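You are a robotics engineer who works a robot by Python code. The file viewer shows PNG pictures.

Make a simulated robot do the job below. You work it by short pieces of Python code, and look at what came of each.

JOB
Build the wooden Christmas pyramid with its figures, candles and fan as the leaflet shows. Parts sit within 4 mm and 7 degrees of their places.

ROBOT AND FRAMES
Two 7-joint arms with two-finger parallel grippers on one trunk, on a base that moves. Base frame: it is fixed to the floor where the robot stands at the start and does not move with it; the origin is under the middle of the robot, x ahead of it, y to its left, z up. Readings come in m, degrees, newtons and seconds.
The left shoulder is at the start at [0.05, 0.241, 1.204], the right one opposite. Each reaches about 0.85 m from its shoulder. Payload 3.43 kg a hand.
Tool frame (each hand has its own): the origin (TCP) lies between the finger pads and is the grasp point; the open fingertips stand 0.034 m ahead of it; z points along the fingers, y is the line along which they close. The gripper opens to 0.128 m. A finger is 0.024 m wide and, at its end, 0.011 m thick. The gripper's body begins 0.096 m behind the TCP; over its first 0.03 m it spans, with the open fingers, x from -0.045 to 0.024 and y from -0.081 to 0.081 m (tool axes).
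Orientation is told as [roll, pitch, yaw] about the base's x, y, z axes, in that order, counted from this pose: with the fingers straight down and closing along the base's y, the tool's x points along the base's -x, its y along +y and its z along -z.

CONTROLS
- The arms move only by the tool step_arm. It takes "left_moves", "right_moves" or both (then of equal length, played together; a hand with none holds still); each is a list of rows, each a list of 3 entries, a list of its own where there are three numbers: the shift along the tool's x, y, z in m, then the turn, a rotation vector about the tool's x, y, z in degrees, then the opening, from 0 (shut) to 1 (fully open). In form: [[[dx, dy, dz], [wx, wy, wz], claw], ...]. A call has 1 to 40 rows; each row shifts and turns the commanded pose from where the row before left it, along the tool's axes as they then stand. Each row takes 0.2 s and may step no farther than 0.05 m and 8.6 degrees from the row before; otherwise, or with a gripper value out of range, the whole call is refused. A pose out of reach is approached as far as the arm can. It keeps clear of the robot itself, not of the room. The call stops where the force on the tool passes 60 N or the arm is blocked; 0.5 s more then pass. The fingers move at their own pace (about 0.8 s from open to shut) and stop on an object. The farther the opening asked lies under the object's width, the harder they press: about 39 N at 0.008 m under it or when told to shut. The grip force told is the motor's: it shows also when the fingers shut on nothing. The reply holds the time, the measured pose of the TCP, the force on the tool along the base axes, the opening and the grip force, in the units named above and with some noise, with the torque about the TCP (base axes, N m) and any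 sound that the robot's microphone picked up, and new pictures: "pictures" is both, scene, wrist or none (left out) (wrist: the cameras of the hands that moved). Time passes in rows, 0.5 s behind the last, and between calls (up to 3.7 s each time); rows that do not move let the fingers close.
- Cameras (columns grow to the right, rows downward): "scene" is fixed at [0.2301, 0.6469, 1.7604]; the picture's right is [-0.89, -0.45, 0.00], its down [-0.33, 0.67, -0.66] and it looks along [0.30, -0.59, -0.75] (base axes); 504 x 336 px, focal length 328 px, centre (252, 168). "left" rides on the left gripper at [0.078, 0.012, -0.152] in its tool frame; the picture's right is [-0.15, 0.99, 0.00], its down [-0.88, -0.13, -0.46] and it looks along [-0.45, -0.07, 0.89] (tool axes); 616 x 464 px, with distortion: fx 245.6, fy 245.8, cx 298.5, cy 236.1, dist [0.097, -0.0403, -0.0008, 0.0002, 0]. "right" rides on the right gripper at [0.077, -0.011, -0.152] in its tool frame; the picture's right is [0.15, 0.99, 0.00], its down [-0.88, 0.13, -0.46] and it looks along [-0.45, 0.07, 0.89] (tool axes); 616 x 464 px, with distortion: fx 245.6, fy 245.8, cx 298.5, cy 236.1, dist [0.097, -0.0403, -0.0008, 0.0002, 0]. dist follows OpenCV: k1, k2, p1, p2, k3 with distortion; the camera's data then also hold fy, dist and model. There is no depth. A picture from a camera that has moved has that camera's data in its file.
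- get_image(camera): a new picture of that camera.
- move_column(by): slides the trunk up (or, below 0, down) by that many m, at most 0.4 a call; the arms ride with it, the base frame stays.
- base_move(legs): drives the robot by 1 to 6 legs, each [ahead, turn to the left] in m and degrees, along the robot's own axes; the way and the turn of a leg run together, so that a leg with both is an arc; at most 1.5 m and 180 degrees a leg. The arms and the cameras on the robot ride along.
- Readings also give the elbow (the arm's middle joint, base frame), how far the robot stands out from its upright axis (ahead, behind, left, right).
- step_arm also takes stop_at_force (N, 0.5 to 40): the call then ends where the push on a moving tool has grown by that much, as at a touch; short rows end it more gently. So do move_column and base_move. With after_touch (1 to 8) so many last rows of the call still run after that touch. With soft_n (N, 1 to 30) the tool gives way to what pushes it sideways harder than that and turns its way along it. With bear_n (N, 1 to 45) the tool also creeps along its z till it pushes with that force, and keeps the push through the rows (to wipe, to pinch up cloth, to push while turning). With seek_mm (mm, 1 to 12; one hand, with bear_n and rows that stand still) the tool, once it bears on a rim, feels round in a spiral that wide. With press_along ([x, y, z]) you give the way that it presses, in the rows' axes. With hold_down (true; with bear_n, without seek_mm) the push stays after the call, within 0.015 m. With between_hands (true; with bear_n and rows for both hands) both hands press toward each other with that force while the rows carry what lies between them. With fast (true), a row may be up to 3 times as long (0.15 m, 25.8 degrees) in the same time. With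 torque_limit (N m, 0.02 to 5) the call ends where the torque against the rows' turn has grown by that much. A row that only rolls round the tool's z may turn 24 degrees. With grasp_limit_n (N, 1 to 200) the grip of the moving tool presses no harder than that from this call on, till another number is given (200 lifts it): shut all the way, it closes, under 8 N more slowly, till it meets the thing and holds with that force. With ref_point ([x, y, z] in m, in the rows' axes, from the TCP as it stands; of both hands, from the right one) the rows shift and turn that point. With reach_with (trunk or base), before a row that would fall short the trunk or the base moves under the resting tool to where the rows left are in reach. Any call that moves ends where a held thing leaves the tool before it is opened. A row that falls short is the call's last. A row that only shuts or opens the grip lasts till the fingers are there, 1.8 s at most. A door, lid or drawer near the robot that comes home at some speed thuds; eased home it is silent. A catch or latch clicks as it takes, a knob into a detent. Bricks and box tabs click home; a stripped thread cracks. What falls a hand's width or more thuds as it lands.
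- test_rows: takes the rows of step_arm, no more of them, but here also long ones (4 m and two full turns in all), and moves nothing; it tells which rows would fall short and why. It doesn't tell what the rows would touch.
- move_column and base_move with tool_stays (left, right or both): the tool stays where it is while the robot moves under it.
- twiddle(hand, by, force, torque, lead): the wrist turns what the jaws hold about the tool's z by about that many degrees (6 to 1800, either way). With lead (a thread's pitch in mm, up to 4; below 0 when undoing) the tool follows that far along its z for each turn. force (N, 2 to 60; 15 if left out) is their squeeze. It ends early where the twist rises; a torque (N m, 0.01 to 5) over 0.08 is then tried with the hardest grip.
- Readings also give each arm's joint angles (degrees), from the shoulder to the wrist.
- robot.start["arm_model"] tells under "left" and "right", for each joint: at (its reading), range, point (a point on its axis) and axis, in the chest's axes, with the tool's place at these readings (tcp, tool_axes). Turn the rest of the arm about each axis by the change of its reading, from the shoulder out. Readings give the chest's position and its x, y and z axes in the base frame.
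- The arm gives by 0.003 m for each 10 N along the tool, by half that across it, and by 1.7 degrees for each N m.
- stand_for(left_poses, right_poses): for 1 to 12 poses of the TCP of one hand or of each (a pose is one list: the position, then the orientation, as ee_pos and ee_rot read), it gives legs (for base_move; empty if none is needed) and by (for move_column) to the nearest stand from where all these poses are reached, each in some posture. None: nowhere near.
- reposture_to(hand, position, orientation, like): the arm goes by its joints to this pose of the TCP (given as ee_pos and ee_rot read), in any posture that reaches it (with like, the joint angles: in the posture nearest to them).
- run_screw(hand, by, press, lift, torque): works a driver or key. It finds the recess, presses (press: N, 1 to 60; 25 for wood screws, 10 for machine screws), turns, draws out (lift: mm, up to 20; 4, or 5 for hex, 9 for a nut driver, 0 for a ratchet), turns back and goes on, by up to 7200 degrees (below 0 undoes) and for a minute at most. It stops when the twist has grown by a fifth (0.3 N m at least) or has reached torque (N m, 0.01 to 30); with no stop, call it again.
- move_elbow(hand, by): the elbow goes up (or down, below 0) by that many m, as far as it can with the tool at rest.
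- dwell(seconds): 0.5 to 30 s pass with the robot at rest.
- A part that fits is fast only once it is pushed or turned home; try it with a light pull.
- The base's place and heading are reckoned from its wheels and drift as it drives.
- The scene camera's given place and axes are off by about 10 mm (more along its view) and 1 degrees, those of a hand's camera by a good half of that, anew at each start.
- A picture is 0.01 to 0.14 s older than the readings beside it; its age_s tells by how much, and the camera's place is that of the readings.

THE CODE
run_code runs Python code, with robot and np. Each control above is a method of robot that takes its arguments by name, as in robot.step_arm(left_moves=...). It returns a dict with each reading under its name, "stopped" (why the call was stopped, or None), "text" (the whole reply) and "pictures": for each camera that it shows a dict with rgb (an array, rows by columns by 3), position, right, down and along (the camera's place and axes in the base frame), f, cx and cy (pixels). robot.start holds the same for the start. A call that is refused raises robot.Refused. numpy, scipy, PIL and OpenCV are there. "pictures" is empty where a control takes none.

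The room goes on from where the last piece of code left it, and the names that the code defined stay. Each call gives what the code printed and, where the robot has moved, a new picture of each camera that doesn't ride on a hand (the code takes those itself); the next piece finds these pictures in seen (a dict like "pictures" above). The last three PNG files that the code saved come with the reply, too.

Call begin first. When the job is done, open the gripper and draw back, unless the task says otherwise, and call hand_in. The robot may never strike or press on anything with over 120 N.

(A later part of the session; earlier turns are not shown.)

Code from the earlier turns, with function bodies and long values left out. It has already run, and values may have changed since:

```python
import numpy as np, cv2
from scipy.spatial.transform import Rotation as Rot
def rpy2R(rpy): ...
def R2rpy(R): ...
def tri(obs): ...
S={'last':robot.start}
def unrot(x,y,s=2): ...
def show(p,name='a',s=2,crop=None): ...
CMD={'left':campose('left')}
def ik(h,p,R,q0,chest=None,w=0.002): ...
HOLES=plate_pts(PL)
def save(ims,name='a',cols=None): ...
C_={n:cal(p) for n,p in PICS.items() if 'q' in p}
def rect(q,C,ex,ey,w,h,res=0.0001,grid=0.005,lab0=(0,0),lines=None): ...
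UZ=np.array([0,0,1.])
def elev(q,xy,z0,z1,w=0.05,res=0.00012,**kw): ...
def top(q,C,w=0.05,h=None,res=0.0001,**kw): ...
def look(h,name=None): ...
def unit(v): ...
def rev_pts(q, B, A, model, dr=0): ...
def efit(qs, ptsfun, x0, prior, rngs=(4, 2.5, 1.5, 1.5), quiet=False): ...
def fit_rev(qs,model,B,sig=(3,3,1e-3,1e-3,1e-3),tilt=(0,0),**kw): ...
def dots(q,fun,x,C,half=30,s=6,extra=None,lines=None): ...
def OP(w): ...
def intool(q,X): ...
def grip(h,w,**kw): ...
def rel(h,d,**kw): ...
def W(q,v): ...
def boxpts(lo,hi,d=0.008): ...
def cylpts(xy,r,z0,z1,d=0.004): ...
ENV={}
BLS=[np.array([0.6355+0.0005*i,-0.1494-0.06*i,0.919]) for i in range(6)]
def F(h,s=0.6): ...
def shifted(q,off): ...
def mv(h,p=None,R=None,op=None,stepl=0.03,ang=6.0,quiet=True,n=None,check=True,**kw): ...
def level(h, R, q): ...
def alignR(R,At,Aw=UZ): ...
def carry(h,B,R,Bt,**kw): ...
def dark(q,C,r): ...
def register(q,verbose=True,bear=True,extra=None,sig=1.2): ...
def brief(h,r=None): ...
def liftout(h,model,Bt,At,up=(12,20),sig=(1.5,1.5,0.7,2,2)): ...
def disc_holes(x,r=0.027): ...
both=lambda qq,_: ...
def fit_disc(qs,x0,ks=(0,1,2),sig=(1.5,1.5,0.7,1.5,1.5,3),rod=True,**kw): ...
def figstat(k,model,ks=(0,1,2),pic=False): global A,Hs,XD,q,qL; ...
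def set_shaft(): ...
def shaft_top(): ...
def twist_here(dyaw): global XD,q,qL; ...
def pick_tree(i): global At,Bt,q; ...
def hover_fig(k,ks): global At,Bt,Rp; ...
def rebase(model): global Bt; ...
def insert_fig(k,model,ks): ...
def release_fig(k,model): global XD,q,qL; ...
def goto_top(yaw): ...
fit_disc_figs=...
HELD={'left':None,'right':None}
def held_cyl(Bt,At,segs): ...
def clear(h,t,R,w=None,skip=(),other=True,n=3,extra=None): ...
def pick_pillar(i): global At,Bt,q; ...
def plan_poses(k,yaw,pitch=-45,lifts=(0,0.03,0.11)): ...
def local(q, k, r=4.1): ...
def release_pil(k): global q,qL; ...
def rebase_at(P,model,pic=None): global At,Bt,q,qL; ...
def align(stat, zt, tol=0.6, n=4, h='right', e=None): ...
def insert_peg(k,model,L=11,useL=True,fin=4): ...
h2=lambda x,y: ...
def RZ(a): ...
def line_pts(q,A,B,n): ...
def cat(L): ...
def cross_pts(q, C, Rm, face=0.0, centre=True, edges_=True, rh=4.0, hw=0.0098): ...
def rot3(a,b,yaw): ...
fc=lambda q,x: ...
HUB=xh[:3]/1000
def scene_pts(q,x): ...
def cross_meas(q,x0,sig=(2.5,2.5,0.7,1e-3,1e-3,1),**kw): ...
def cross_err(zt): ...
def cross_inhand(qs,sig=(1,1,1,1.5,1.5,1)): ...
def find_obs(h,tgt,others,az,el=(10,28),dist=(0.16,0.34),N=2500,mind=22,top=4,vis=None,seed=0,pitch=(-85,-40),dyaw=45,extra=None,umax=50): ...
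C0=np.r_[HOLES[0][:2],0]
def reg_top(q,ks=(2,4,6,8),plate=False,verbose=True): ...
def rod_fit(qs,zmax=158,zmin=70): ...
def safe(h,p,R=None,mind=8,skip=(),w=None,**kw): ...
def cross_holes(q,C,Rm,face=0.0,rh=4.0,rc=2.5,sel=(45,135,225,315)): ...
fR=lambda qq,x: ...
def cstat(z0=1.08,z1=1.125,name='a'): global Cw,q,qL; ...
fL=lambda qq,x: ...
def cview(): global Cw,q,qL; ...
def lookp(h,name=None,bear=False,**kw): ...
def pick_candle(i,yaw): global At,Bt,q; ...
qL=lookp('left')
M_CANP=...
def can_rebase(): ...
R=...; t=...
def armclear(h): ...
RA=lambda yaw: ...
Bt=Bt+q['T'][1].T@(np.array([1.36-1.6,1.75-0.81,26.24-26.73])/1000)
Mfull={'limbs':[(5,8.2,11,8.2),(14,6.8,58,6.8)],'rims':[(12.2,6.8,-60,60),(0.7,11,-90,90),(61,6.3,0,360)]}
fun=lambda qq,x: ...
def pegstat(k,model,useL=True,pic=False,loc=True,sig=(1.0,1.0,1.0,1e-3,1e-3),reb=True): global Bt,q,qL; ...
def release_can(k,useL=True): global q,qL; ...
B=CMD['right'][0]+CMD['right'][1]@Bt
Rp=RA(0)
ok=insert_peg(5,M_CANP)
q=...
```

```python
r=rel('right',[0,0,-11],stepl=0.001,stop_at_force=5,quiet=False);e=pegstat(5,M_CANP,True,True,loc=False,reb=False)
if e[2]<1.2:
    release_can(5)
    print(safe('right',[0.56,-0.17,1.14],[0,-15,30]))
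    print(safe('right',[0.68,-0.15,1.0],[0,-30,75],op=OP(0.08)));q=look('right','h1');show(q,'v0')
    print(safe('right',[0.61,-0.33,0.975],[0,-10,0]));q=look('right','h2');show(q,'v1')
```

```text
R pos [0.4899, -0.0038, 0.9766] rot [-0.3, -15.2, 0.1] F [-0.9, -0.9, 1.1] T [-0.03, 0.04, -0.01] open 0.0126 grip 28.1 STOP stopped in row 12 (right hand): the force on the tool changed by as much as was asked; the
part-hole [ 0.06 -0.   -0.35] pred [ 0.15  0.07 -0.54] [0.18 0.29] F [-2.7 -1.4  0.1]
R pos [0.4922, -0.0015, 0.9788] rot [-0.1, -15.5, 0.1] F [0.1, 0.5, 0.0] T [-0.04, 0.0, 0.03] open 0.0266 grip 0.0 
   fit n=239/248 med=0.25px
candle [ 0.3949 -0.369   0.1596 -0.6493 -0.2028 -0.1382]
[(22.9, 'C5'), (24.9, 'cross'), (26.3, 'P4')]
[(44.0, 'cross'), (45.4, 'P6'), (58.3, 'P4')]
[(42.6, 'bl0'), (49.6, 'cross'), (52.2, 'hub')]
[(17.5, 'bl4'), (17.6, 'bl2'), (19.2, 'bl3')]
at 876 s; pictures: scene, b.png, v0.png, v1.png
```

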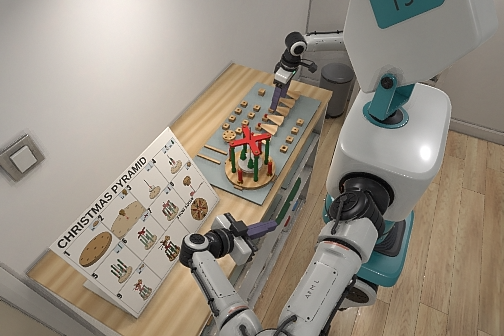

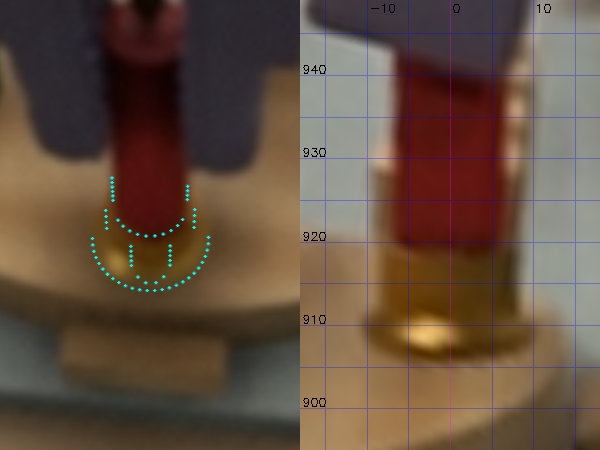

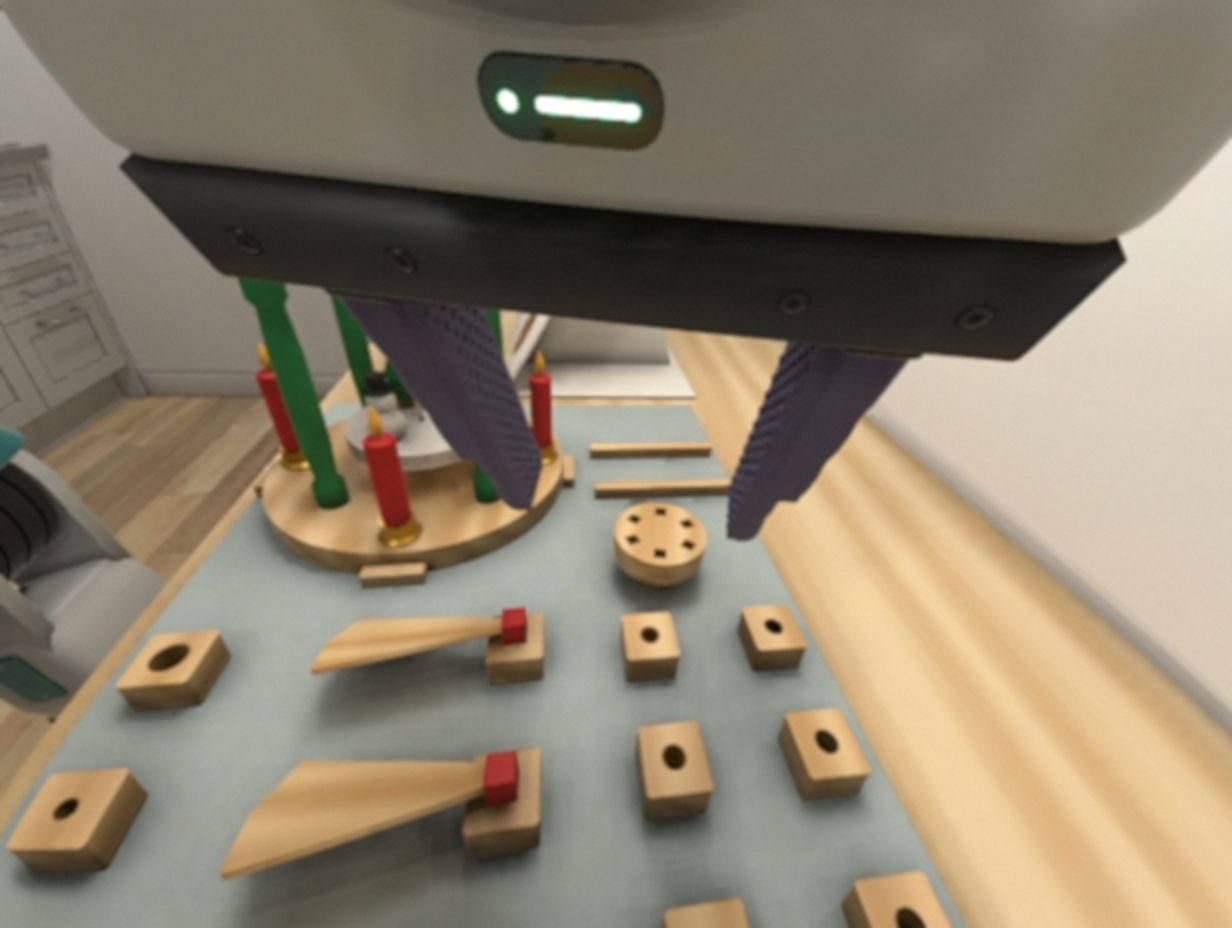

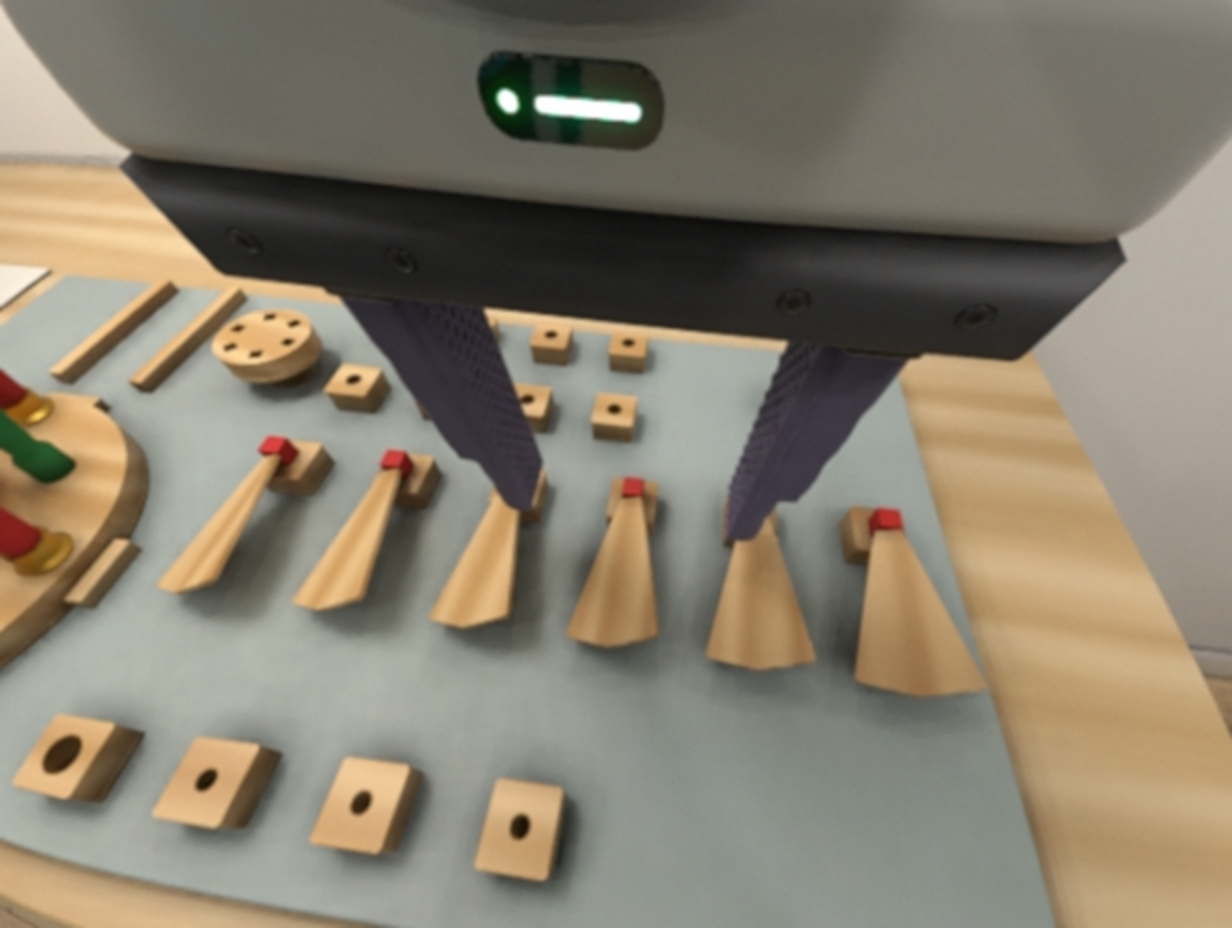

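```python
q=C_['h1'];q2=C_['h2']
def T3(*a): return tri([(C_[n],unrot(*uv)) for n,uv in a])
b1={'cube':[('h1',(501,765)),('h2',(396,457)),('sR0',(608,641)),('sR1',(398,613)),('d1',(171,629))],
'tipL':[('h1',(297,763)),('h2',(293,602)),('sR0',(551,773)),('sR1',(307,738))],
'tipR':[('h1',(223,873)),('h2',(364,600)),('sR0',(621,772)),('sR1',(361,735))],
'tipM':[('h1',(247,816)),('h2',(319,611)),('sR0',(583,781)),('sR1',(327,744))]}
for k,v in b1.items(): print(k,*T3(*v))
Cb=T3(*b1['cube'])[0]
ex=np.array([1.,0,0])
save([rect(q,[Cb[0]-0.033,Cb[1],0.912],ex,UZ,0.1,0.05,0.0001,lab0=(-0.033,0.912)),top(C_['cL0'],Cb+[-0.033,0,0],0.06,0.1,0.0002),top(register(C_['cL10'],False,False),HUB,0.06,res=0.00012)],'a',2)
save([top(C_['cL3'],Cb+[0,0.06,0],0.03,0.03,0.00007),top(C_['cL7'],Cb+[0,0.06,0],0.03,0.03,0.00007),elev(C_['cL8'],Cb+[0,0.06,0],0.9,0.93,0.03,0.00007),elev(C_['d1'],Cb,0.9,0.93,0.03,0.00007)],'b')
```

```text
cube [ 0.6458 -0.2105  0.9085] [14.2, 8.6, 3.4, 8.0, 32.8]
tipL [ 0.5656 -0.1913  0.9047] [2.0, 0.7, 0.5, 2.2]
tipR [ 0.5654 -0.2281  0.9208] [2.7, 0.7, 1.3, 1.4]
tipM [ 0.5612 -0.2096  0.9134] [1.4, 0.4, 0.8, 1.3]
at 876 s; pictures: a.png, b.png
```

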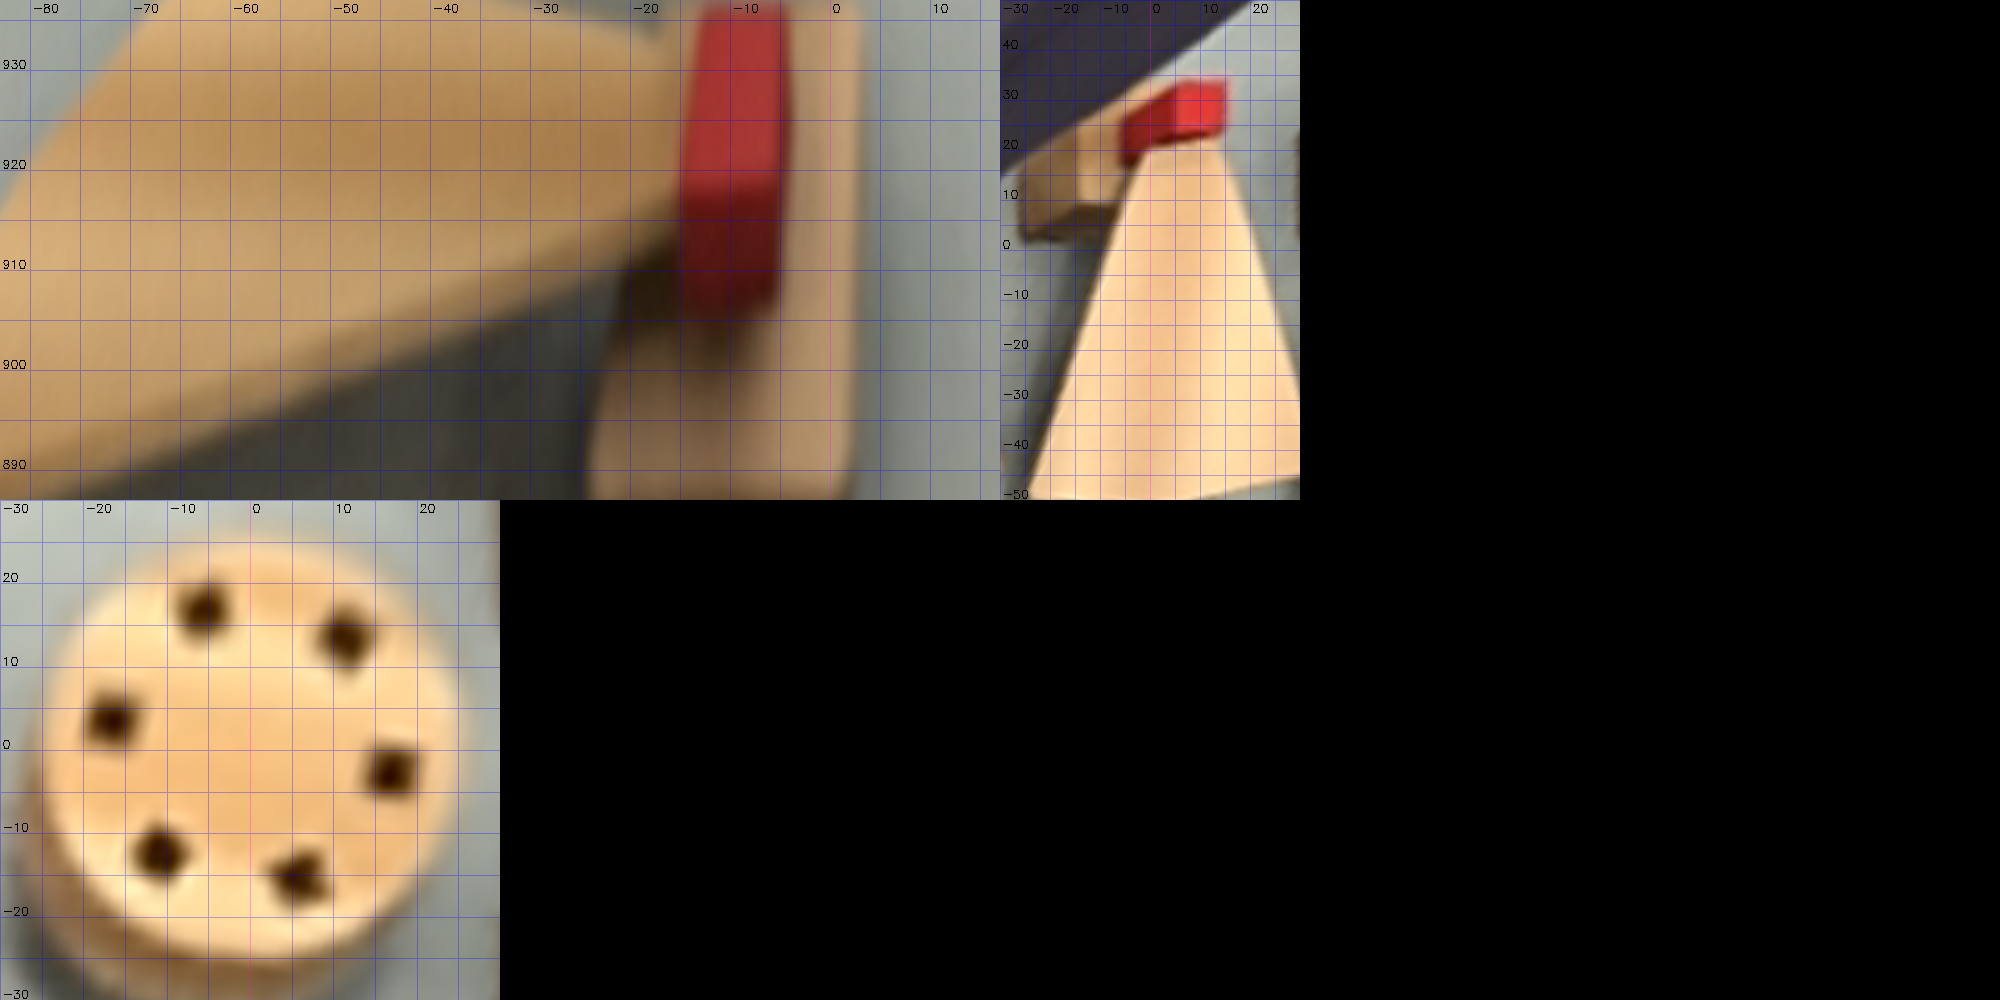

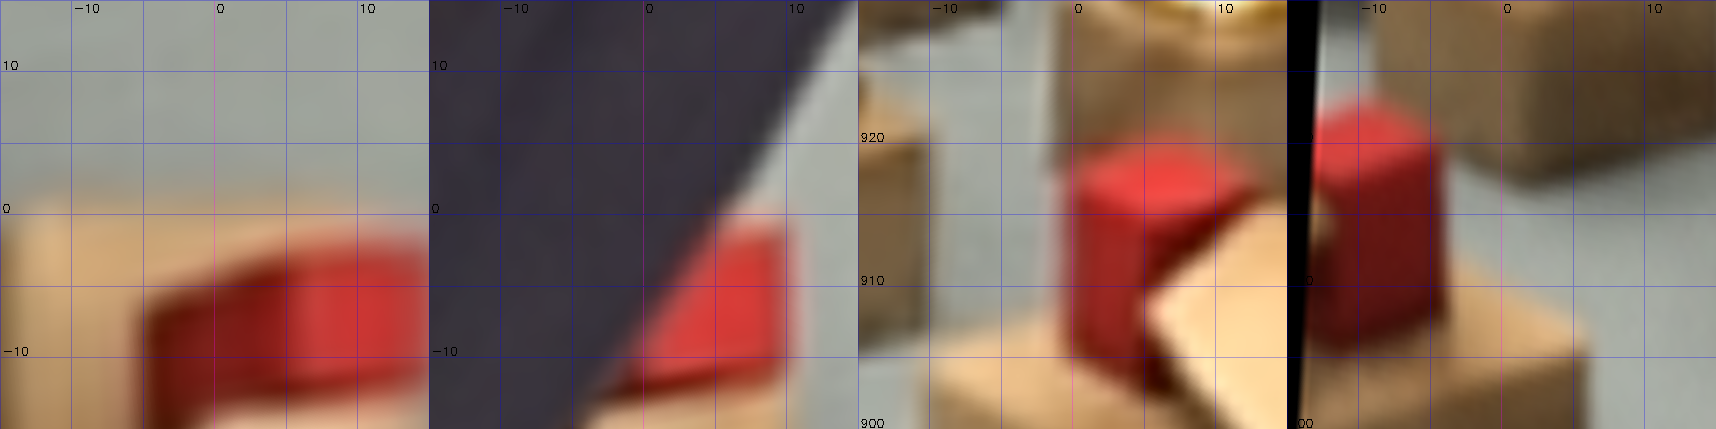

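```python
def sq_pts(q,C,u,v,h,n=4):
    c=[C+h*(a*u+b*v) for a,b in ((1,1),(-1,1),(-1,-1),(1,-1))];L=[]
    for i in range(4):
        A,B=c[i],c[(i+1)%4];L.append(line_pts(q,A+0.2*(B-A),A+0.8*(B-A),n))
    return cat(L)
def hub_frame(x): return x[:3]/1000,rot3(x[3],x[4],x[5])
def hub_hole(x,j):
    C,Rm=hub_frame(x);Rj=Rm@RZ(60*j);return C+0.017*Rj[:,0],Rj
def hub_pts(q,x,js=range(6),rim=True,side=True):
    C,Rm=hub_frame(x);L=[]
    if rim: L.append(rev_pts(q,C,Rm[:,2],{'rims':[(0,25,0,360)],'ds':2.5}))
    if side: L.append(rev_pts(q,C,Rm[:,2],{'rims':[(-14,25,-70,70)],'limbs':[(-12,25,-2,25)],'ds':2.5}))
    for j in js:
        P,Rj=hub_hole(x,j);L.append(sq_pts(q,P,Rj[:,0],Rj[:,1],0.0031))
    return cat(L)
XH=efit([register(C_[n],False,False) for n in ['cL10','cL5','cL0','cL7','cR3']],hub_pts,np.r_[HUB*1000,0,0,20],[1.5,1.5,1,1e-3,1e-3,3]);print(XH)
qL=lookp('left')
XD,fd=fit_disc_figs([qL,C_['h1']],np.r_[568,-4.3,938.3,0,0,1.4],sig=(0.7,0.7,0.5,0.3,0.3,4));print(XD)
print(safe('right',[0.66,-0.2,1.05],[0,-10,20],op=OP(0.07)))
Rh=rpy2R([0,0,25])
print(safe('right',XH[:3]/1000+[0,0,0.034+0.012],Rh))
q=look('right');x=efit([q],hub_pts,XH,[2.5,2.5,0.7,1e-3,1e-3,2]);print(x,intool(q,x[:3]/1000))
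save([dots(q,hub_pts,x,x[:3]/1000,45,6),dots(qL,fd,XD,XD[:3]/1000+[0,0,0.02],(90,68),4)],'a')
```

```text
fit n=857/950 med=0.14px
[707.0414 -98.8653 922.9245   0.       0.      19.3448]
   reg left [] [ 1.3988  0.7636 -0.8669  0.    ]
   fit n=344/690 med=0.29px
[568.0442  -3.4563 938.1414  -0.2482   0.0632   1.5661]
[(24.9, 'bl2'), (25.0, 'bl4'), (26.1, 'bl3')]
[(15.4, 'hub'), (27.5, 'holders'), (33.2, 'cross')]
   fit n=186/190 med=0.16px
[709.4242 -97.5981 921.3162   0.       0.      19.3989] [-0.0011  0.0006  0.0482]
at 881 s; pictures: scene, a.png
```

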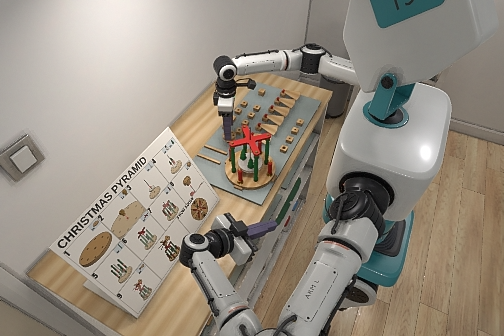

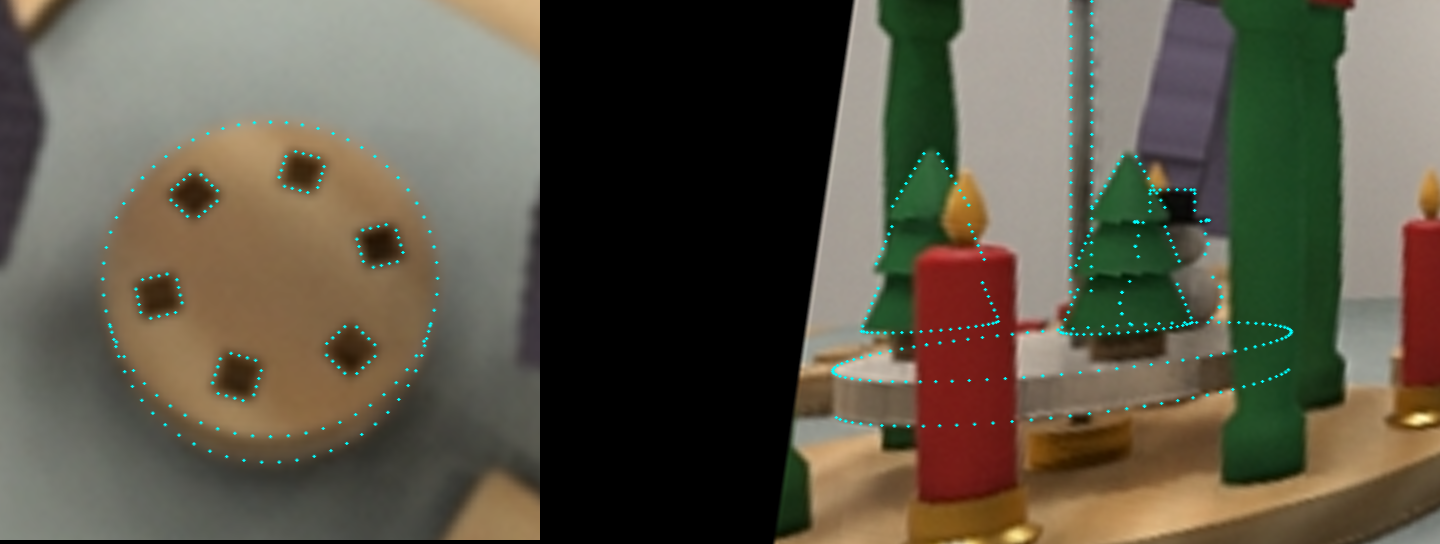

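```python
e=intool(q,x[:3]/1000)-[0,0,0.047]
mv('right',CMD['right'][0]+CMD['right'][1]@e+[0,0,-0.028],Rot.from_rotvec(np.radians(level('right',Rh,q))).as_matrix()@CMD['right'][1],stepl=0.005,stop_at_force=4,quiet=False)
q=look('right');x=efit([q],hub_pts,x,[2.5,2.5,0.7,1e-3,1e-3,2]);e=intool(q,x[:3]/1000)-[0,0,0.019];print(e)
if np.abs(e[:2]).max()>0.0012: mv('right',CMD['right'][0]+0.8*CMD['right'][1]@e,stop_at_force=4)
grip('right',0.0,grasp_limit_n=30)
q=look('right');x=efit([q],hub_pts,x,[2,2,0.5,1e-3,1e-3,2]);Ht=intool(q,x[:3]/1000);HRt=q['T'][1].T@rot3(0,0,x[5]);print(Ht,x)
del ENV['hub'];rel('right',[0,0,30],stepl=0.006,stop_at_force=8,quiet=False)
def hub_inhand(q,sig=(1,1,1,1,1,1)):
    t,R=q['T'];Rw=R@HRt;x0=np.r_[(t+R@Ht)*1000,np.degrees(np.arctan2(Rw[:2,2],Rw[2,2])),np.degrees(np.arctan2(Rw[1,0],Rw[0,0]))]
    return x0
q=look('right');x0=hub_inhand(q);x=efit([q],hub_pts,x0,[1,1,1,1,1,1]);print(x-x0)
HELD['right']=held_cyl(Ht,np.array([0,0,-1.]),[(-0.035,-0.014,0.013),(-0.014,0,0.025)])
Rp=RZ(31.3-x[5])@CMD['right'][1];print(R2rpy(Rp))
print(carry('right',[0.70,-0.1,1.16],Rp,Ht))
ps=[(C0+[0,0,z]-Rp@Ht,Rp,0.066) for z in (1.11,1.14,1.16)]
ex=np.vstack([HELD['right']@Rp.T+p[0] for p in ps])
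cands=find_obs('left',C0+[0,0,1.1],ps,(108,135),(-16,-8),dist=(0.14,0.26),extra=ex,vis=np.array([C0+[0,0,1.045],C0+[0,0,1.135],C0+[0.02,0.015,1.135]]),N=5000,pitch=(-95,-55),mind=28)
```

```text
R pos [0.7085, -0.096, 0.9421] rot [0.0, -0.2, 24.8] F [0.1, 0.7, 0.0] T [0.04, -0.02, 0.02] open 0.0695 grip 0.1 
   fit n=188/190 med=0.16px
[-0.0008 -0.0017  0.0019]
R pos [0.7096, -0.0986, 0.941] rot [0.0, -0.3, 25.1] F [0.8, 0.2, 0.9] T [0.03, 0.04, 0.0] open 0.0489 grip 26.8 
   fit n=166/190 med=0.17px
[0.0004 0.0001 0.0195] [709.0223 -97.3112 920.9238   0.       0.      19.2851]
R pos [0.7102, -0.0985, 0.9712] rot [0.0, -0.4, 25.1] F [0.3, -0.5, -0.8] T [0.01, 0.02, 0.0] open 0.0489 grip 26.4 
   fit n=165/190 med=0.20px
[-0.0275 -0.0289  0.0722  0.326   0.2924 -0.0719]
[ 0.0363  0.2435 37.3   ]
[(40.4, 'held-holders'), (47.0, 'held-bench'), (47.9, 'cross')]
px/mm 2.44 bearing 109 cam [0.5103 0.165  1.0518] rpy [   0.  -92. -108.] [(68.5, 'cross'), (69.9, 'bench')]
px/mm 2.38 bearing 122 cam [0.4763 0.145  1.0602] rpy [  0. -86. -93.] [(55.7, 'cross'), (63.6, 'P4')]
px/mm 2.35 bearing 133 cam [0.4497 0.1234 1.0533] rpy [  0. -88. -82.] [(52.5, 'cross'), (60.5, 'P4')]
px/mm 2.33 bearing 133 cam [0.4453 0.1269 1.0552] rpy [  0. -88. -82.] [(55.9, 'cross'), (64.1, 'P4')]
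at 890 s; pictures: scene
```

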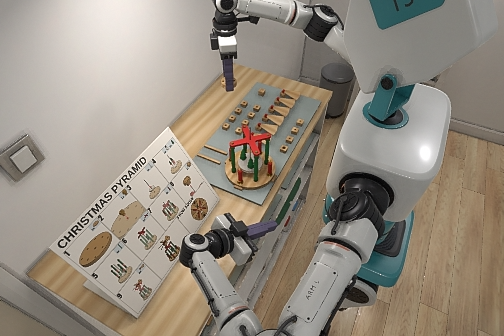

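```python
Rp=alignR(Rp,HRt[:,2])
print(safe('left',*cands[1]));armclear('left')
print(carry('right',C0+[0,0,1.16],Rp,Ht))
print(carry('right',C0+[0,0,1.146],Rp,Ht,mind=5,stop_at_force=3))
def xtop(q,x): return cat([rev_pts(q,HOLES[k]+x[:3]/1000,UZ,{'rims':[(138.5,10,-0,360)][:0]+[(141,2.8,0,360)],'limbs':[(117,7.8,126,7.8),(70,6.8,85,6.4),(85,6.4,106,5.5)],'ds':1.5}) for k in (2,4,6,8)]+[cross_pts(q,C0+[0,0,1.0465]+x[:3]/1000,RZ(0.55+x[3]),centre=False,rh=4.2)])
def reg_x(q,verbose=True):
    x=efit([q],xtop,np.zeros(4),[2,2,0.7,0.5],quiet=not verbose)
    if verbose: print('   regx',x)
    return shifted(q,x[:3]/1000)
def hstat(z0=1.085,z1=1.125):
    global q,qL
    qL=look('left');q=reg_x(look('right'));print('hub',(W(q,Ht)-C0)*1000,hub_inhand(q)[3:],F('right'))
    save([elev(qL,C0+[0.002,0.001,0],z0,z1,0.04,0.00008),dots(q,xtop,np.zeros(4),C0+[0,0,1.06],(83,83),3)],'a')
hstat()
```

```text
[(56.4, 'cross'), (63.4, 'P4'), (69.5, 'bench')]
  arm left [(144, 'cross'), (152, 'P4')] elbow [0.3446, 0.4986, 1.1139] [56.7, 59.2, -67.4, 131.5, 142.6, -26.8, -69.1]
[(28.0, 'held-shaft'), (46.9, 'otherhand'), (48.1, 'shaft')]
[(17.5, 'held-shaft'), (41.1, 'shaft'), (46.7, 'otherhand')]
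   fit n=289/432 med=0.40px
   regx [1.392  1.4011 0.0472 0.265 ]
hub [  -1.0824   -0.859  1149.0587] [-0.3053  0.1264 31.3966] [ 0.7 -0.1 -0.8]
at 897 s; pictures: scene, a.png
```

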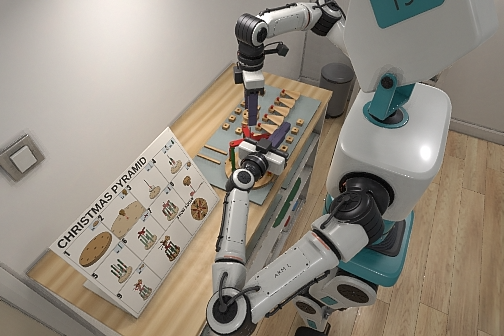

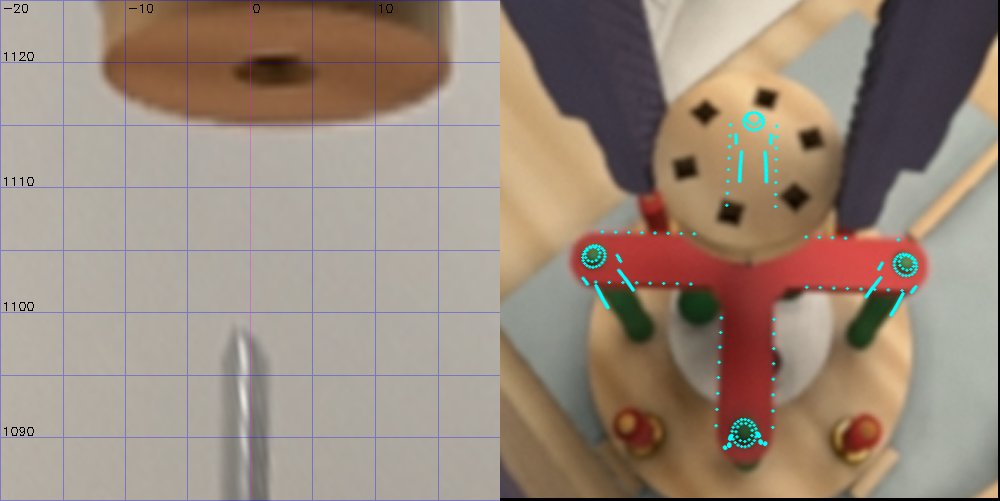

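```python
rel('right',[2.05,1.45,-16],stepl=0.003,stop_at_force=3);hstat(1.08,1.12)
```

```text
fit n=300/432 med=0.42px
   regx [ 1.0385  0.857  -1.1228  0.2713]
hub [   0.562    -0.6507 1131.0905] [-0.2517  0.14   31.4058] [-0.4 -0.1 -0.7]
at 900 s; pictures: scene, a.png
```

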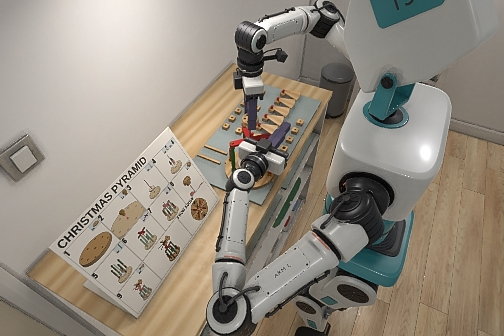

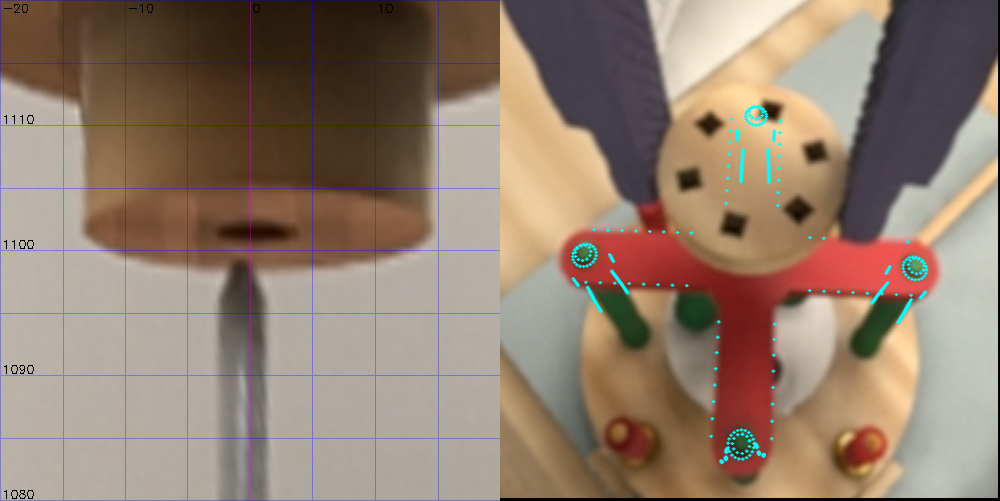

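```python
rel('right',[0.4,0.85,-1.0],stop_at_force=3)
r=rel('right',[0,0,-14],stepl=0.001,stop_at_force=3,quiet=False)
if not r['stopped']: r=rel('right',[0,0,-16],stepl=0.001,stop_at_force=4,quiet=False)
hstat(1.07,1.11)
```

```text
R pos [0.5699, -0.0036, 1.1364] rot [-0.4, -0.4, 37.2] F [0.7, 0.0, -0.6] T [0.02, -0.01, -0.01] open 0.0489 grip 26.3 
R pos [0.57, -0.0019, 1.1321] rot [-0.4, -0.4, 37.2] F [-0.3, 0.1, 0.5] T [-0.02, 0.07, 0.02] open 0.0489 grip 26.4 STOP stopped in row 9 (right hand): the force on the tool changed by as much as was asked; the 
   fit n=311/432 med=0.39px
   regx [-0.4157  1.7735 -0.117   0.2753]
hub [   1.0216    0.7836 1111.8715] [-0.2341  0.0936 31.4179] [-0.8 -0.1 -0.2]
at 908 s; pictures: scene, a.png
```

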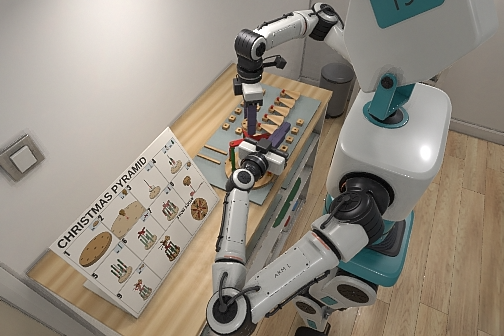

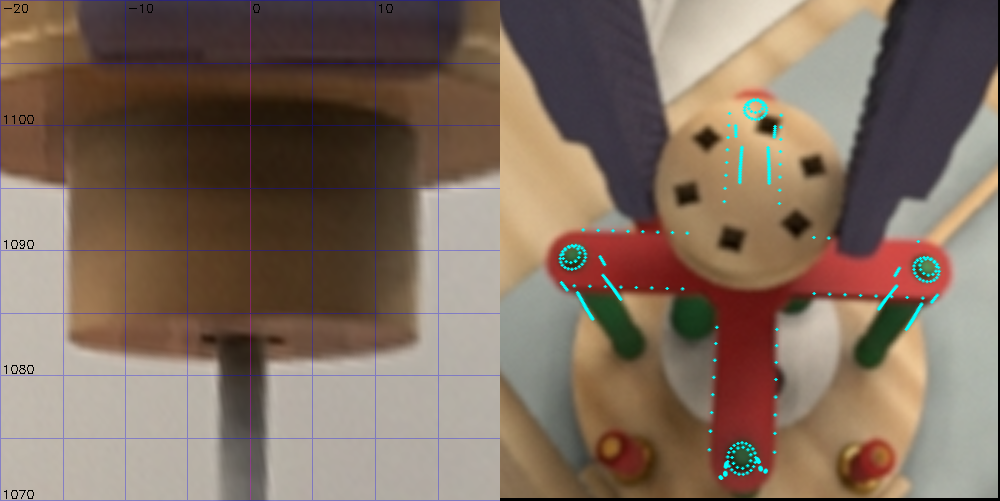

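```python
r=rel('right',[0,0,-6],stepl=0.001,stop_at_force=9,quiet=False)
qL=look('left');im1=elev(qL,C0+[0.002,0.001,0],1.07,1.11,0.04,0.0001);print(F('right'))
if not r['stopped']: rel('right',[0,0,4.5])
print(F('right'))
grip('right',0.056);grip('right',0.075);HELD['right']=None
rel('right',[0,0,35],stepl=0.008,stop_at_force=3)
qL=look('left');q=reg_x(look('right'))
XH=efit([q],hub_pts,np.r_[C0[:2]*1000,1112,0,0,31.4],[2,2,1,1,1,3]);print(XH)
ENV['hub']=np.vstack([cylpts(C0,0.025,1.099,1.1125),cylpts(C0,0.014,1.083,1.099)])
save([im1,elev(qL,C0+[0.002,0.001,0],1.07,1.11,0.04,0.0001),dots(q,hub_pts,XH,XH[:3]/1000,40,5)],'a')
```

```text
R pos [0.5704, -0.0019, 1.132] rot [-0.3, -0.6, 37.2] F [0.5, 0.1, 0.2] T [0.01, 0.01, -0.01] open 0.0489 grip 26.2 STOP stopped in row 7 (right hand): the force on the tool changed by as much as was asked; the 
[-0.7  0.5  0.3]
[0.2 0.2 0.5]
R pos [0.5698, -0.002, 1.1313] rot [-0.3, -0.5, 37.2] F [-0.5, 0.1, -0.5] T [0.01, 0.02, -0.01] open 0.0561 grip 0.1 
R pos [0.5698, -0.002, 1.1313] rot [-0.3, -0.6, 37.2] F [0.4, -0.3, -0.1] T [-0.02, -0.01, 0.02] open 0.0753 grip 0.0 
   fit n=346/432 med=0.40px
   regx [ 0.4668  1.4684 -0.3603  0.3276]
   fit n=184/190 med=0.30px
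[ 569.0388   -3.3141 1113.4652    0.0464    1.3202   31.1718]
at 918 s; pictures: scene, a.png
```

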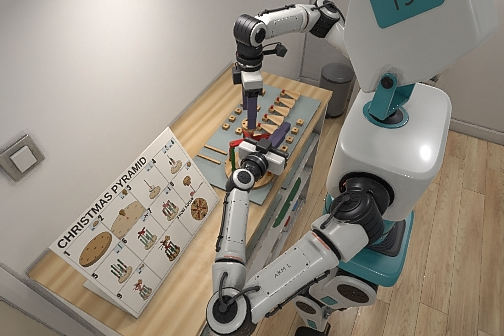

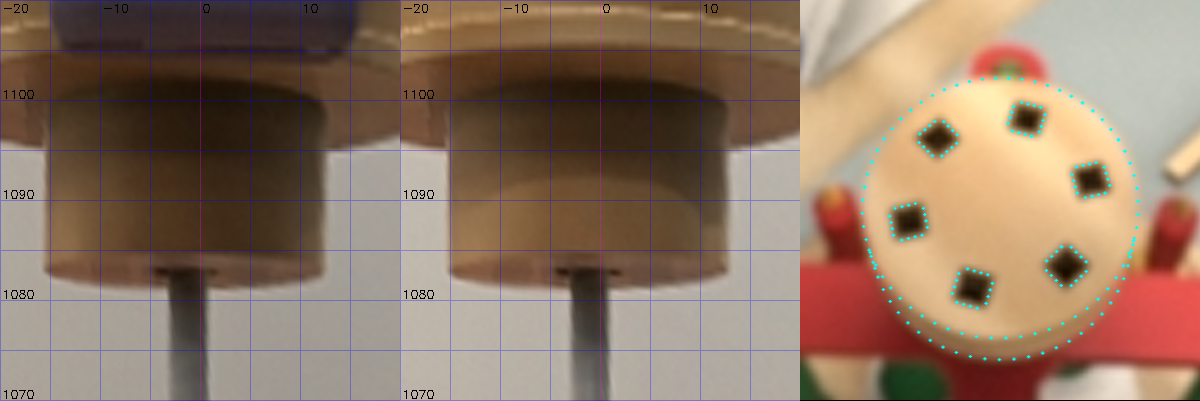

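```python
BD=dict(h=5.0,H=12.0,zc=6.0,tilt=25.0,x0=5.0,w0=5.8,x1=70.0,w1=20.3,x2=74.5,th=2.0)
def blade_pts(q,O,Rm,D=None,cube=True,vane=True,peg=False):
    D=D or BD;f=lambda v:O+Rm@np.array(v)/1000;o=Rm.T@(q['position']-O)*1000;L=[];h=D['h'];H=D['H']
    def box(h,z0,z1,n,top=True,bot=True):
        c=[(h,h),(-h,h),(-h,-h),(h,-h)];vis=[o[1]>h,o[0]<-h,o[1]<-h,o[0]>h]
        for i in range(4):
            a,b=np.array(c[i]),np.array(c[(i+1)%4]);a2,b2=a+0.2*(b-a),a+0.8*(b-a)
            if top and (o[2]>z1 or vis[i]): L.append(line_pts(q,f([*a2,z1]),f([*b2,z1]),n))
            if bot and vis[i] and (i!=3 or not top): L.append(line_pts(q,f([*a2,z0]),f([*b2,z0]),n))
            if vis[i]!=vis[i-1] and not (top and i in (0,3) and vis[3] and False): L.append(line_pts(q,f([*a,z0+0.2*(z1-z0)]),f([*a,z0+0.85*(z1-z0)]),n))
    if cube: box(h,0,H,6)
    if peg: box(D['ph'],-D['pl'],0,6,top=False)
    if vane:
        t=np.radians(D['tilt']);wv=np.array([0,np.cos(t),np.sin(t)]);nv=np.array([0,-np.sin(t),np.cos(t)])
        out=[(D['x0'],D['w0']),(D['x1'],D['w1']),(D['x2'],0),(D['x1'],-D['w1']),(D['x0'],-D['w0'])]
        P=[np.array([x,0,D['zc']])+w*wv for x,w in out];ctr=np.array([45,0,D['zc']])
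        for i in range(4):
            A,B=P[i],P[i+1];en=unit(np.cross(B-A,nv));en*=np.sign(en@(A-ctr))
            up=np.sign((o-A)@nv);s=-up if (o-A)@en>0 else up     # the silhouette edge
            d=s*nv*D['th']/2;L.append(line_pts(q,f(A+0.12*(B-A)+d),f(A+0.92*(B-A)+d),14 if i in (0,3) else 6))
    return cat(L)
def blade_x(q,x,**kw): return blade_pts(q,x[:3]/1000,RZ(x[5])@Rot.from_euler('xy',x[3:5],degrees=True).as_matrix(),**kw)
vs=[register(C_[n],False,False) for n in ['cL0','cL1','cL3','cL5','cL6','cL7','cL8','cL10']]
keys=['h','H','zc','tilt','w0','x1','w1','x2','th']
def fit_shape(i,vs):
    x0=np.r_[BLS[i][:2]*1000,907,0,0,180.5,[BD[k] for k in keys]]
    memo={}
    def fun(q,x):
        return blade_x(q,x[:6],D={**BD,**dict(zip(keys,x[6:]))})
    return x0,fun
import traceback
x0,fun=fit_shape(0,vs)
try:
    x=efit(vs,fun,x0,[2,2,1,0.5,1,1,0.5,1,1,2,1,1.5,1,1.5,0.5]);print(x[:6],dict(zip(keys,x[6:].round(2))))
    save([dots(qq,fun,x,x[:3]/1000+[-0.03,0,0],55,4) for qq in vs],'a',4)
except Exception: traceback.print_exc()
```

```text
fit n=557/656 med=0.12px
[ 633.504  -148.451   909.2362    0.0353    2.245   180.103 ] {'h': np.float64(4.82), 'H': np.float64(12.03), 'zc': np.float64(7.88), 'tilt': np.float64(28.49), 'w0': np.float64(5.97), 'x1': np.float64(69.47), 'w1': np.float64(21.78), 'x2': np.float64(73.65), 'th': np.float64(0.62)}
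at 918 s; pictures: a.png
```

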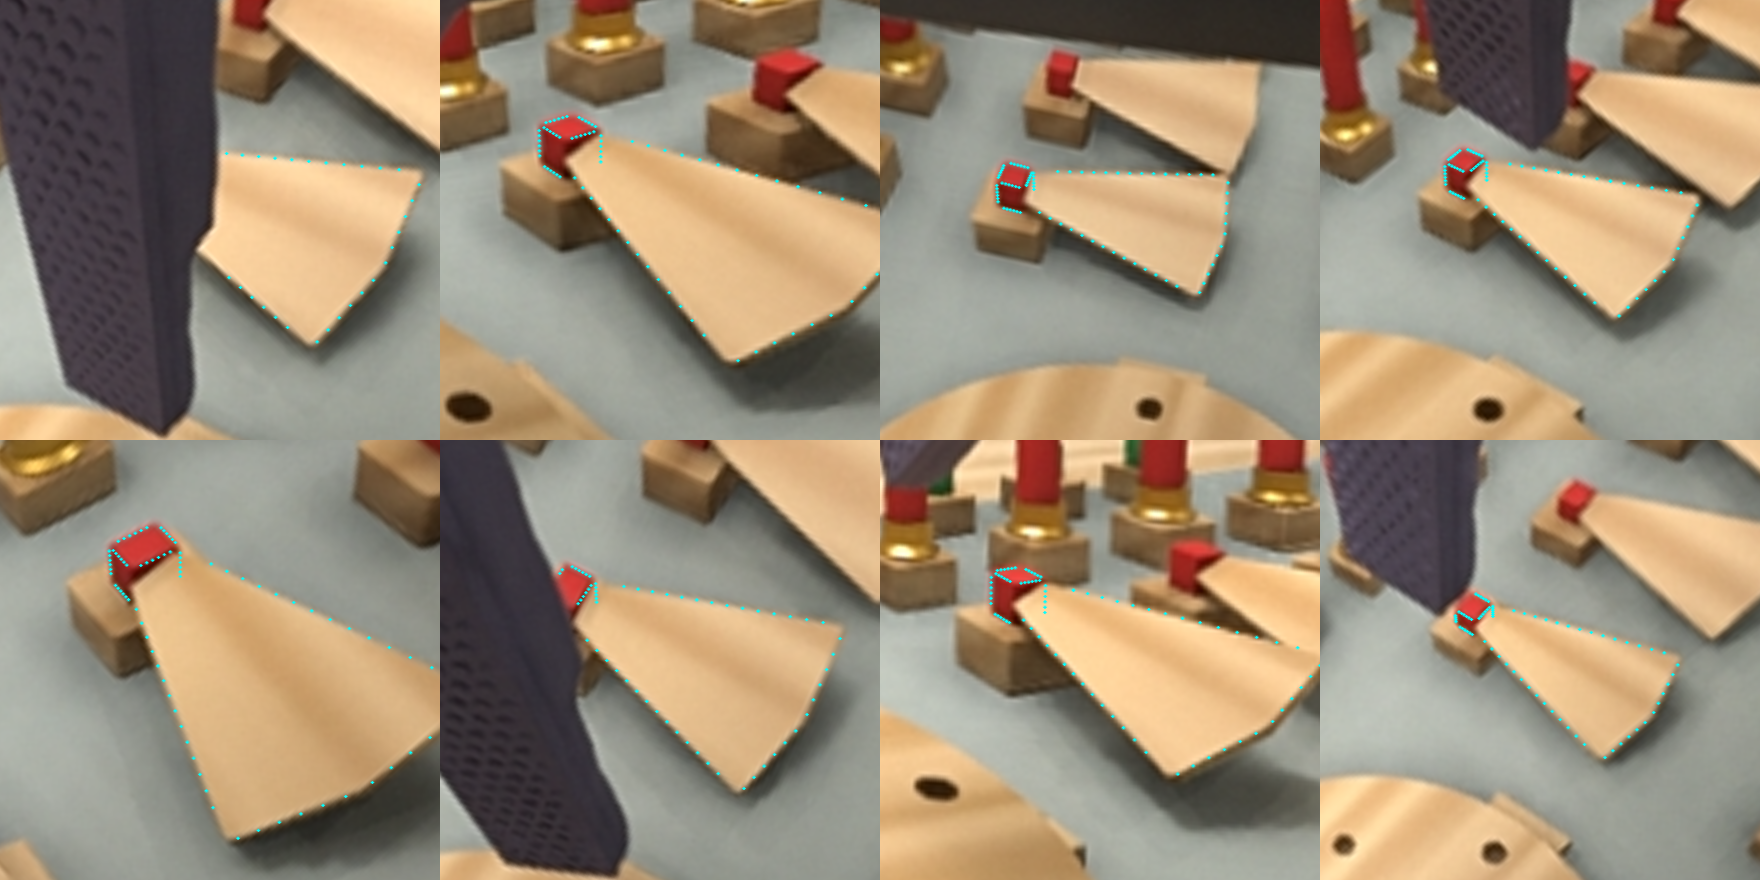

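```python
BD.update(dict(zip(keys,x[6:])))
XB=[x[:6].copy()]
vr=[C_[n] for n in ['sR0','sR1','sR2','sR3','d1']]
for i in range(1,6):
    x0=XB[0]+np.r_[0.58*i,-60*i,0,0,0,0]
    xx=efit(vr+vs[:1],blade_x,x0,[1.5,1.5,0.5,0.5,0.7,1.5]);XB.append(xx);print(xx)
def blade_R(x): return RZ(x[5])@Rot.from_euler('xy',x[3:5],degrees=True).as_matrix()
def blade_cloud():
    g=np.stack(np.meshgrid(np.linspace(5,72,18),np.linspace(-1,1,7)),-1).reshape(-1,2);w=g[:,1]*(6+(g[:,0]-5)*0.245)
    V=np.c_[g[:,0],w*np.cos(np.radians(29)),7.5+w*np.sin(np.radians(29))]/1000
    return np.vstack([V,boxpts([-0.005,-0.005,0],[0.005,0.005,0.012],0.003)])
BC=blade_cloud()
for i in range(6): ENV[f'bl{i}']=BC@blade_R(XB[i]).T+XB[i][:3]/1000
CORNER=np.array([0.012,0,0.034])
def blade_grip_pose(x,xc=2.6,d=5.7,pitch=-30):
    R=rpy2R([0,pitch,x[5]-180]);P=x[:3]/1000+blade_R(x)@np.array([xc,0,12-d])/1000
    return P-R@CORNER,R
t,R=blade_grip_pose(XB[0]);print(clear('right',t,R,0.024,n=5),[clear('right',t+[0,-0.0,z],R,0.01,n=2) for z in (0.02,0.05)],ik('right',t,R,S['last']['right_joint angles'])[0])
```

```text
Traceback (most recent call last):
  File "code119", line 7, in <module>
    xx=efit(vr+vs[:1],blade_x,x0,[1.5,1.5,0.5,0.5,0.7,1.5]);XB.append(xx);print(xx)
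  File "code27", line 48, in efit
    f=least_squares(res,(x-x0)/prior,loss='cauchy',f_scale=max(0.4,rng/4),diff_step=None);x=x0+f.x*prior
  File "code27", line 47, in res
    return np.concatenate([((np.atleast_2d(proj(q,ptsfun(q,xx)[0]))-e[0])*e[1]).sum(1)*e[2] for q,e in zip(qs,E)]+[y*0.6])
                             ~~~~~~~~~~~~~~~~~~~~~~~~~~~~~~~~~~~~~~^~~~~
ValueError: operands could not be broadcast together with shapes (76,2) (82,2)
at 918 s; pictures: none, as the robot has not moved
```

```python
VIS={}
def blade_pts(q,O,Rm,D=None,cube=True,vane=True,peg=False,tag=0):
    D=D or BD;f=lambda v:O+Rm@np.array(v)/1000;o=Rm.T@(q['position']-O)*1000;L=[];h=D['h'];H=D['H']
    o=VIS.setdefault((id(q),tag),o)
    def box(h,z0,z1,n,top=True,bot=True):
        c=[(h,h),(-h,h),(-h,-h),(h,-h)];vis=[o[1]>5,o[0]<-5,o[1]<-5,o[0]>5]
        for i in range(4):
            a,b=np.array(c[i]),np.array(c[(i+1)%4]);a2,b2=a+0.2*(b-a),a+0.8*(b-a)
            if top and (o[2]>12 or vis[i]): L.append(line_pts(q,f([*a2,z1]),f([*b2,z1]),n))
            if bot and vis[i] and (i!=3 or not top): L.append(line_pts(q,f([*a2,z0]),f([*b2,z0]),n))
            if vis[i]!=vis[i-1] and not (top and i in (0,3) and vis[3]): L.append(line_pts(q,f([*a,z0+0.2*(z1-z0)]),f([*a,z0+0.85*(z1-z0)]),n))
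    if cube: box(h,0,H,6)
    if peg: box(D['ph'],-D['pl'],0,6,top=False)
    if vane:
        t=np.radians(D['tilt']);wv=np.array([0,np.cos(t),np.sin(t)]);nv=np.array([0,-np.sin(t),np.cos(t)])
        out=[(D['x0'],D['w0']),(D['x1'],D['w1']),(D['x2'],0),(D['x1'],-D['w1']),(D['x0'],-D['w0'])]
        P=[np.array([x,0,D['zc']])+w*wv for x,w in out];ctr=np.array([45,0,D['zc']])
        for i in range(4):
            A,B=P[i],P[i+1];en=unit(np.cross(B-A,nv));en*=np.sign(en@(A-ctr))
            up=np.sign((o-A)@nv);s=-up if (o-A)@en>0 else up
            d=s*nv*D['th']/2;L.append(line_pts(q,f(A+0.12*(B-A)+d),f(A+0.92*(B-A)+d),14 if i in (0,3) else 6))
    return cat(L)
_efit=efit
def efit(*a,**k): VIS.clear();return _efit(*a,**k)
_dots=dots
def dots(*a,**k): VIS.clear();return _dots(*a,**k)
XB=XB[:1]
for i in range(1,6):
    x0=XB[0]+np.r_[0.58*i,-60*i,0,0,0,0]
    xx=efit(vr+vs[:1],blade_x,x0,[1.5,1.5,0.5,0.5,0.7,1.5]);XB.append(xx);print(xx)
def blade_R(x): return RZ(x[5])@Rot.from_euler('xy',x[3:5],degrees=True).as_matrix()
def blade_cloud():
    g=np.stack(np.meshgrid(np.linspace(5,72,18),np.linspace(-1,1,7)),-1).reshape(-1,2);w=g[:,1]*(6+(g[:,0]-5)*0.245)
    V=np.c_[g[:,0],w*np.cos(np.radians(29)),7.5+w*np.sin(np.radians(29))]/1000
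    return np.vstack([V,boxpts([-0.005,-0.005,0],[0.005,0.005,0.012],0.003)])
BC=blade_cloud()
for i in range(6): ENV[f'bl{i}']=BC@blade_R(XB[i]).T+XB[i][:3]/1000
CORNER=np.array([0.012,0,0.034])
def blade_grip_pose(x,xc=2.6,d=5.7,pitch=-30):
    R=rpy2R([0,pitch,x[5]-180]);P=x[:3]/1000+blade_R(x)@np.array([xc,0,12-d])/1000
    return P-R@CORNER,R
t,R=blade_grip_pose(XB[0]);print(clear('right',t,R,0.024,n=5),[clear('right',t+[0,-0.0,z],R,0.01,n=2) for z in (0.02,0.05)],ik('right',t,R,S['last']['right_joint angles'])[0])
```

```text
fit n=395/456 med=0.32px
[ 634.8501 -208.7176  908.9882   -1.7781    2.5948  180.5186]
   fit n=424/456 med=0.36px
[ 635.3958 -268.7795  909.0034   -1.3121    2.5148  180.5843]
   fit n=427/456 med=0.46px
[ 635.6797 -328.4085  909.5372   -0.3481    1.6119  179.9439]
   fit n=369/456 med=0.53px
[ 636.4771 -387.9584  909.3087   -3.0102    2.3144  180.2657]
   fit n=337/456 med=0.30px
[ 637.6276 -448.7328  908.2872   -0.1086    2.3764  180.25  ]
[(6.7, 'cross'), (6.8, 'bl0'), (7.8, 'holders'), (14.1, 'P6'), (18.5, 'P8')] [[(14.3, 'bl0'), (17.8, 'cross')], [(35.9, 'cross'), (38.3, 'hub')]] [ 87.2688  43.2357 -97.2689 123.0183  53.2394 -79.4186  84.7633]
at 918 s; pictures: none, as the robot has not moved
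```

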